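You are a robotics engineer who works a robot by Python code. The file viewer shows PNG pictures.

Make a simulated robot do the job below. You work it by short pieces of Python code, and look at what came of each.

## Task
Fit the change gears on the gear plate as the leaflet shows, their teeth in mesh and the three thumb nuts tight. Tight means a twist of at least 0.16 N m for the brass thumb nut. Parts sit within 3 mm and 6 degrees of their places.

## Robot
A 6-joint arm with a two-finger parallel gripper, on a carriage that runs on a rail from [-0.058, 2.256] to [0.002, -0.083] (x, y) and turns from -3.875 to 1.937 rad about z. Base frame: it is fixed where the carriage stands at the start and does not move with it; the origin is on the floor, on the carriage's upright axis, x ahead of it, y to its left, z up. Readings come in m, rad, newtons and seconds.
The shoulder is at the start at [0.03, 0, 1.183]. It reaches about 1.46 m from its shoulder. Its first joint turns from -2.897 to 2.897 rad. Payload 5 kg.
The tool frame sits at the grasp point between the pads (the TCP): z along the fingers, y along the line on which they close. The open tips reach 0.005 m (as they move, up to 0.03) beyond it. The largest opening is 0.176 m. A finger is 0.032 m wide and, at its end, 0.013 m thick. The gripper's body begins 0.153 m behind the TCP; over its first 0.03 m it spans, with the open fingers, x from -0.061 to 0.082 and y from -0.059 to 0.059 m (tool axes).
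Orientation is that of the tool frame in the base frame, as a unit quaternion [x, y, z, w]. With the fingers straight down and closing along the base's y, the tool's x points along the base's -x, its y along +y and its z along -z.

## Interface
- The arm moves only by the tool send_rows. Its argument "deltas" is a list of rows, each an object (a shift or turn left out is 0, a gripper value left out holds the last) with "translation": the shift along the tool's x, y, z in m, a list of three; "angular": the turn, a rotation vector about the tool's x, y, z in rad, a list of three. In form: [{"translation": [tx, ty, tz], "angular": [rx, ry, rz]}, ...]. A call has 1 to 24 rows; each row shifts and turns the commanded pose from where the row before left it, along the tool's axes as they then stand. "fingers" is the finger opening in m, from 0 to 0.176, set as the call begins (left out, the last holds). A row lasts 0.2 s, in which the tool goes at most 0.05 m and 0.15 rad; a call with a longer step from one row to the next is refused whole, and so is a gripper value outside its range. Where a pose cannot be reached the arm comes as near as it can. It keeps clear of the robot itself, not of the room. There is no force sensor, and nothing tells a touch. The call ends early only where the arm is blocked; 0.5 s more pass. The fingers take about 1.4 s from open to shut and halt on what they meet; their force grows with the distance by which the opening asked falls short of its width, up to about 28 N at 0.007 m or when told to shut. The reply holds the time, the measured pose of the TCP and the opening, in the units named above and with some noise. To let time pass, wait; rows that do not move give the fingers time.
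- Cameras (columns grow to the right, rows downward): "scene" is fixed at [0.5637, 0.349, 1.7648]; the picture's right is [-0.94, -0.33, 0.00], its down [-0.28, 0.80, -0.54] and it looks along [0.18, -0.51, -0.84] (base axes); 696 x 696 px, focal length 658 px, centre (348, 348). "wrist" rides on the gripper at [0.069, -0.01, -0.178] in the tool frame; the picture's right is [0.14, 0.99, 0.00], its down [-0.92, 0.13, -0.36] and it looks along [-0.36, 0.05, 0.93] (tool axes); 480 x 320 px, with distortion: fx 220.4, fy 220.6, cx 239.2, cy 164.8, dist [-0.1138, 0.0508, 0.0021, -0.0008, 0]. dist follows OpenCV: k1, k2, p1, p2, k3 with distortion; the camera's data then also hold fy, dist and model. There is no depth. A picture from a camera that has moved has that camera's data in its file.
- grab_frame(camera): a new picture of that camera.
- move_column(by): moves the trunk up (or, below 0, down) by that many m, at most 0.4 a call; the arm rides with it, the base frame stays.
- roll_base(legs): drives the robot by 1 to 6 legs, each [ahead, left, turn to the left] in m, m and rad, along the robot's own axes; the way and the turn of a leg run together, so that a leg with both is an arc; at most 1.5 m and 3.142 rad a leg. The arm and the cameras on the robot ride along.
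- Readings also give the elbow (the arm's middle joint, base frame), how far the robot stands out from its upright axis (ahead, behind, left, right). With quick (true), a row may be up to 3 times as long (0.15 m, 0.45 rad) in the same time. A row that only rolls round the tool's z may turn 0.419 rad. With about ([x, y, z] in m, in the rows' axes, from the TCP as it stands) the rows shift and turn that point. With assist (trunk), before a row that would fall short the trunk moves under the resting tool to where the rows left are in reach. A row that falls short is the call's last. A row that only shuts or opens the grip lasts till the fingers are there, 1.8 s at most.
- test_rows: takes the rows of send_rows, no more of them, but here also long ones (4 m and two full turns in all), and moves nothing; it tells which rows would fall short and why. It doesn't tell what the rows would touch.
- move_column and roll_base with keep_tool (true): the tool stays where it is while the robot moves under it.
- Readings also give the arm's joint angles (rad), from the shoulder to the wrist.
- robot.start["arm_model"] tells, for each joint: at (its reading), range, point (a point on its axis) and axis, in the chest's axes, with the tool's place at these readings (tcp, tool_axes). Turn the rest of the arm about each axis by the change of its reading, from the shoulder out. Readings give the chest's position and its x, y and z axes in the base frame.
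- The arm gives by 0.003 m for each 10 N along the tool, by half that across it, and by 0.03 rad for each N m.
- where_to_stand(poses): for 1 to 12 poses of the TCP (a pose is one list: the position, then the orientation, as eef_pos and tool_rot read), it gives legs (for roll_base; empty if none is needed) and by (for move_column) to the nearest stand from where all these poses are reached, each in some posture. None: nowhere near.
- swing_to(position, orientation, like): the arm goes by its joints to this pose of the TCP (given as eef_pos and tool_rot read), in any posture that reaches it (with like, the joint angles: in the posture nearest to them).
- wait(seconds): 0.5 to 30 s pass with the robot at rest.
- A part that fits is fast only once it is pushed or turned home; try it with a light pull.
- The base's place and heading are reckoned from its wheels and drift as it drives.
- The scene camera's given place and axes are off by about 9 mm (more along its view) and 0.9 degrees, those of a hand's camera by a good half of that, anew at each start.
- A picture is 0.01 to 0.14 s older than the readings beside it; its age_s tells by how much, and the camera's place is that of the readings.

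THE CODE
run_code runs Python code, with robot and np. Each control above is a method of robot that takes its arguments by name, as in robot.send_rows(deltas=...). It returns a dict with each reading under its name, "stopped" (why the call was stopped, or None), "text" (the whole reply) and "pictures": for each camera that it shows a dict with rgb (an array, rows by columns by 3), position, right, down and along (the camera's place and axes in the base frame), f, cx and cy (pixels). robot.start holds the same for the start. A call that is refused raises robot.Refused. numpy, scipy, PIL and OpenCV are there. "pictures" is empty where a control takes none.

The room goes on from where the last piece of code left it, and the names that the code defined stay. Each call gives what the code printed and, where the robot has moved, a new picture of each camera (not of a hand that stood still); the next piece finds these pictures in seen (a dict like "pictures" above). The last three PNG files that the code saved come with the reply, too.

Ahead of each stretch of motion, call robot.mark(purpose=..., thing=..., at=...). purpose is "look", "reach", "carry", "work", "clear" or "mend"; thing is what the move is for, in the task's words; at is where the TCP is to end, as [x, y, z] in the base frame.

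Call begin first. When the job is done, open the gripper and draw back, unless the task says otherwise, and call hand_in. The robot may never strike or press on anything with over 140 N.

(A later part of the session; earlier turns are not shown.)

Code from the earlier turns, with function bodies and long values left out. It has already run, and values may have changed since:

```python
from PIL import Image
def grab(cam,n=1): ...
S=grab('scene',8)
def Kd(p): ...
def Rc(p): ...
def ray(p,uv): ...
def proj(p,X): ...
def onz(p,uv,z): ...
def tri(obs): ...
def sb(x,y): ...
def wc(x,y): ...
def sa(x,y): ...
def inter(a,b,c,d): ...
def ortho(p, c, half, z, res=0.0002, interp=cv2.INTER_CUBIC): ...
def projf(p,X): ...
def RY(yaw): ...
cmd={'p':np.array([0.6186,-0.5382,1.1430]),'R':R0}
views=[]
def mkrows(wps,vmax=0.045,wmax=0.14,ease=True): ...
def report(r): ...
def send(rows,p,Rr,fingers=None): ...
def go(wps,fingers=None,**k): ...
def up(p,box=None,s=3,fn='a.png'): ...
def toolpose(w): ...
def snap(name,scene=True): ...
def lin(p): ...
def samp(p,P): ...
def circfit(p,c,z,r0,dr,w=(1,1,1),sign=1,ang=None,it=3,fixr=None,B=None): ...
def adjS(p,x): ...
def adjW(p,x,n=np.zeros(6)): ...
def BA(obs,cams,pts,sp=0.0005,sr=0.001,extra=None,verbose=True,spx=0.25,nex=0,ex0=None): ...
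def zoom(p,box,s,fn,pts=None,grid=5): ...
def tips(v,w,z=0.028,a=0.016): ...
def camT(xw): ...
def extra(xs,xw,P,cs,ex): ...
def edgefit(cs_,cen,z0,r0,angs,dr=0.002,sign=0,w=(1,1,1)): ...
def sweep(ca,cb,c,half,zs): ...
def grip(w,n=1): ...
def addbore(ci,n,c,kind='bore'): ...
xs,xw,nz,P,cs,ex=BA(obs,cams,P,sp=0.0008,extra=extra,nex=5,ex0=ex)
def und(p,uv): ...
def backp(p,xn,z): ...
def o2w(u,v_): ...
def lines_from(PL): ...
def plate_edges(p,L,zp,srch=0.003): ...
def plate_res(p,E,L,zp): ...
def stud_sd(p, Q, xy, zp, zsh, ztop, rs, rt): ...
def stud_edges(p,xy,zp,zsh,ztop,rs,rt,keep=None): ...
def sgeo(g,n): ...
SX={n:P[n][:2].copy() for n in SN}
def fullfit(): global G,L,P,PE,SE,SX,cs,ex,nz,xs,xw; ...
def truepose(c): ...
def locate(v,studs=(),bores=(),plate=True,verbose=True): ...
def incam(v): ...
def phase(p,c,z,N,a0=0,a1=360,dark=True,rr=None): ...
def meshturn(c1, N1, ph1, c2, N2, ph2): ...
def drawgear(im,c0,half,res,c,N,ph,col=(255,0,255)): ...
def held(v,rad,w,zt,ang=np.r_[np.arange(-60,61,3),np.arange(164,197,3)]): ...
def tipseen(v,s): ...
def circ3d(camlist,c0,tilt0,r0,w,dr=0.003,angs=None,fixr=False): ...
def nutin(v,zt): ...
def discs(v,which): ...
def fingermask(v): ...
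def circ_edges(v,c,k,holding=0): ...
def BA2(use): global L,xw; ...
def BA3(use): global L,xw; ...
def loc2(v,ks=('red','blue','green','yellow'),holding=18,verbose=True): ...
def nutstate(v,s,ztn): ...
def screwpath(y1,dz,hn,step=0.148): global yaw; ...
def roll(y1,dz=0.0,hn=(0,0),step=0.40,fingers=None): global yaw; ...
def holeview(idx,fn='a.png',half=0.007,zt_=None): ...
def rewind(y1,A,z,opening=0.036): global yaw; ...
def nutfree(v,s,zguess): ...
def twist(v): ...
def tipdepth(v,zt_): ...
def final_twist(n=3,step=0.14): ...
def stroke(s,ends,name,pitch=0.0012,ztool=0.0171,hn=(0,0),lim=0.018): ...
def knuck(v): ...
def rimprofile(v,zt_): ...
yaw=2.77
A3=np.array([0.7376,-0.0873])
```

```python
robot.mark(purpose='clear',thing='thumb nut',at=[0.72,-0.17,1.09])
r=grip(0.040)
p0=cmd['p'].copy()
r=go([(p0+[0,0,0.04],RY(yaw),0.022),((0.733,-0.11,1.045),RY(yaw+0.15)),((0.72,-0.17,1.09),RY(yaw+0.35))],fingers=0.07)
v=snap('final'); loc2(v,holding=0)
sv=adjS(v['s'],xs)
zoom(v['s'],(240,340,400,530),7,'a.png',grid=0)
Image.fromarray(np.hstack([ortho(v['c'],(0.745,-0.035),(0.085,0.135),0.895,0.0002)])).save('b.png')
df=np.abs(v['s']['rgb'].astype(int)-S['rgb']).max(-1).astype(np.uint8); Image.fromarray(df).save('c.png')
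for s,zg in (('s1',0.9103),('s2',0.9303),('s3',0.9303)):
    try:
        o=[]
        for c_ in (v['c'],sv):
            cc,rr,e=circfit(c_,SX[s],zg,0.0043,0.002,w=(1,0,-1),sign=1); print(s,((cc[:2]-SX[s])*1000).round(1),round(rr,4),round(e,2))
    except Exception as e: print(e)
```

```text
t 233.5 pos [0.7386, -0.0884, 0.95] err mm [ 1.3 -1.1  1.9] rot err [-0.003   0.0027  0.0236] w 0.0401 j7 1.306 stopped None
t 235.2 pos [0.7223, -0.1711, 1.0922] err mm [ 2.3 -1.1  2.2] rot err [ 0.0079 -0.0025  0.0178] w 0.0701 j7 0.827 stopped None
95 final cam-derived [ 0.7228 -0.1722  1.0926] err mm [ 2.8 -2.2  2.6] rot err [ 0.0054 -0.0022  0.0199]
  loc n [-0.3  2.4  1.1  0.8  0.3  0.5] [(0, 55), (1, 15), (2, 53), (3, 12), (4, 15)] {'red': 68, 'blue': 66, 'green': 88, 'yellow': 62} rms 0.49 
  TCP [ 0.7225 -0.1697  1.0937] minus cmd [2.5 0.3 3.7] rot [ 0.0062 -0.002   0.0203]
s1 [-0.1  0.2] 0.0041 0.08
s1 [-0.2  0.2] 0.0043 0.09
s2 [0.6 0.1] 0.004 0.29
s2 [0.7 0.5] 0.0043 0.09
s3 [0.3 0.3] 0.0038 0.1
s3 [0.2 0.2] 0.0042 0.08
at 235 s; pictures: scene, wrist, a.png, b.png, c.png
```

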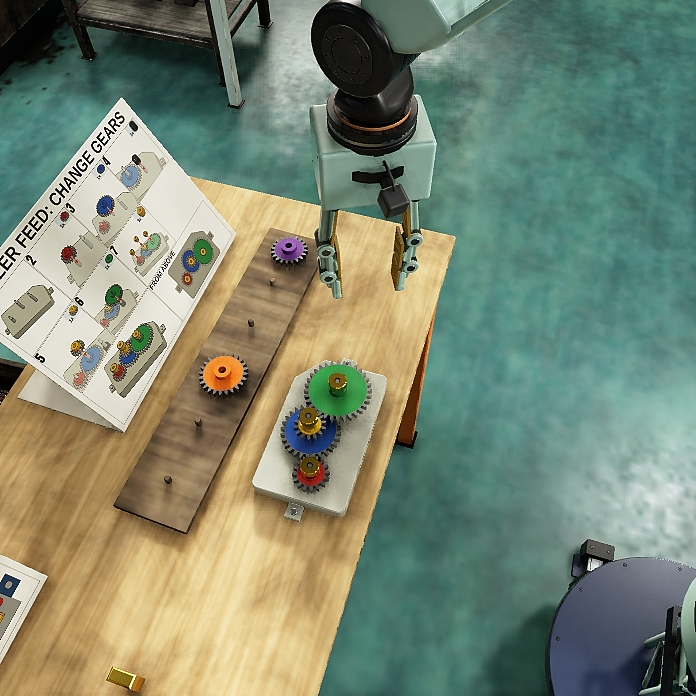

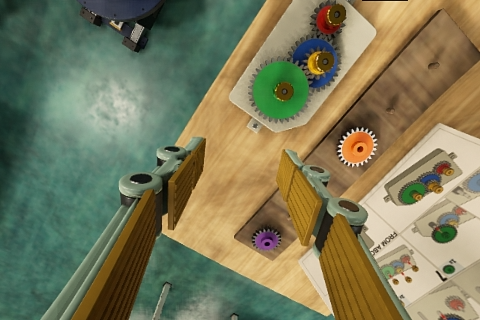

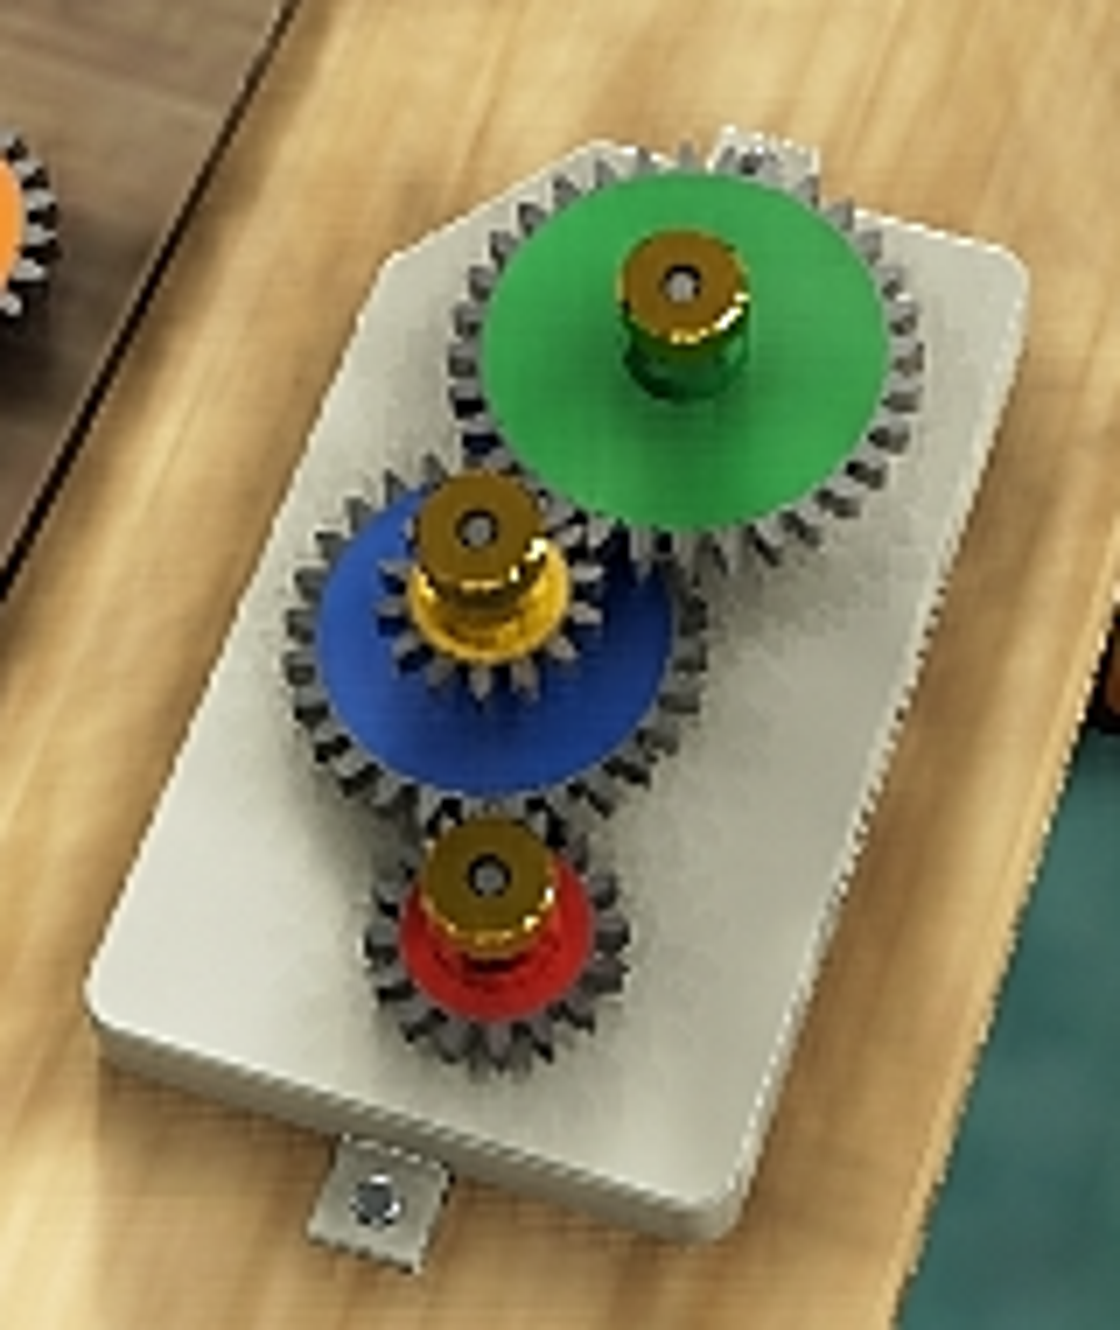

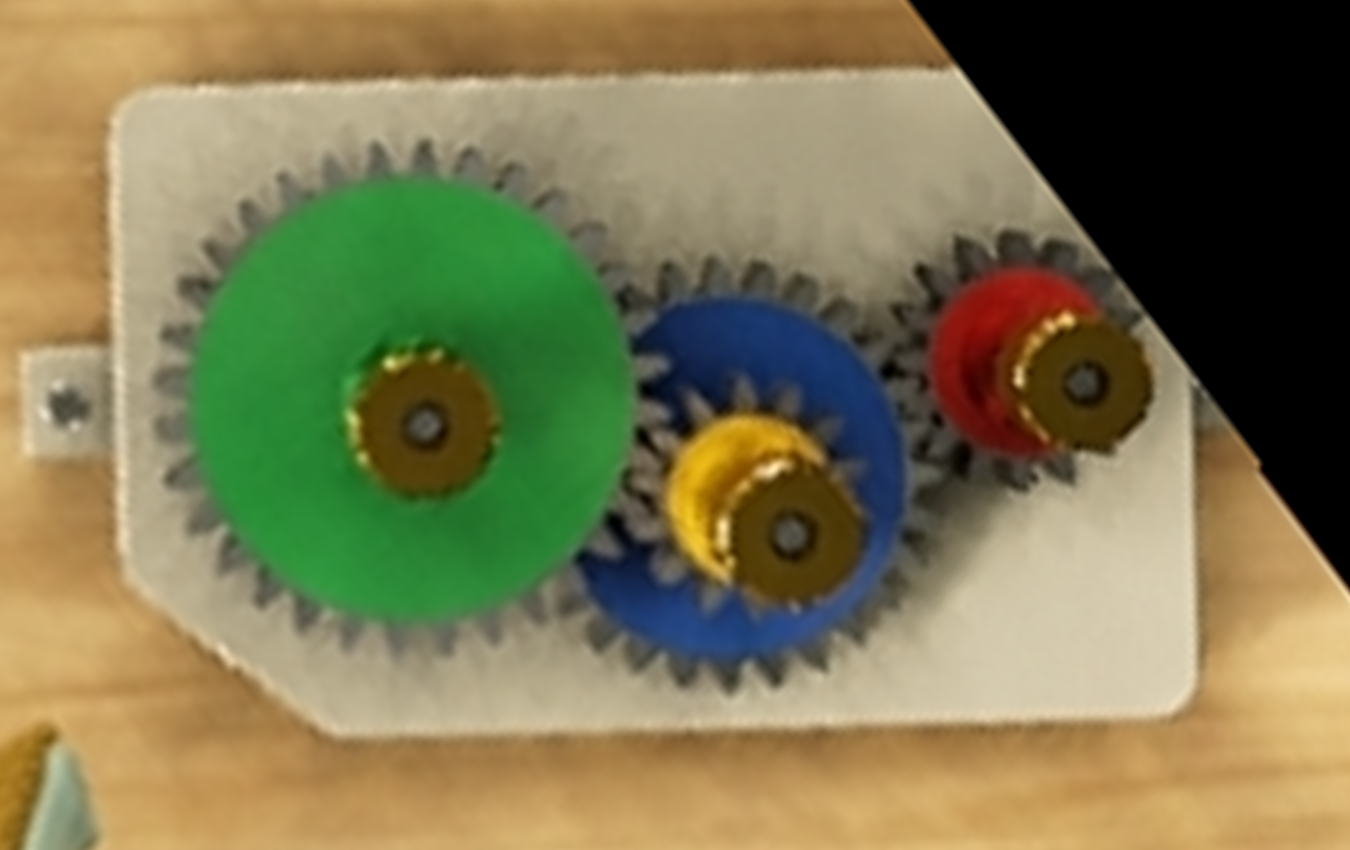

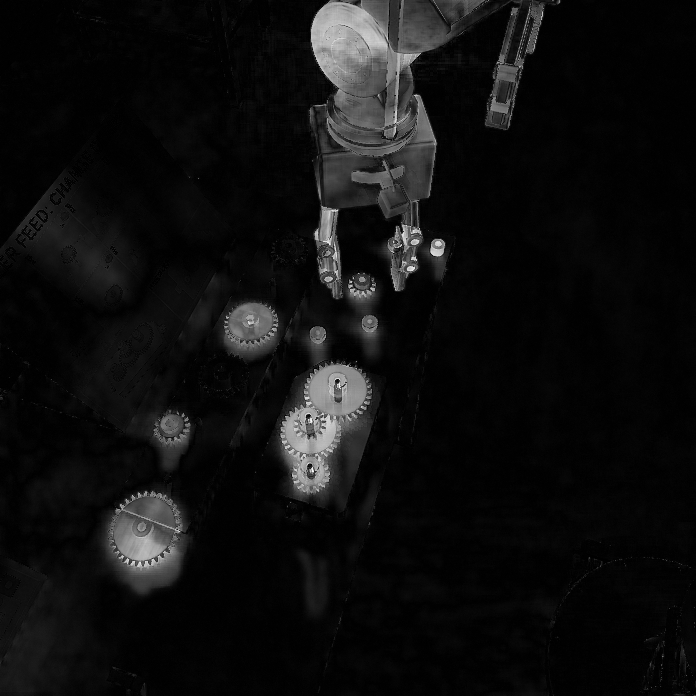

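Request:
hand_in()

```text
Handed in.
```

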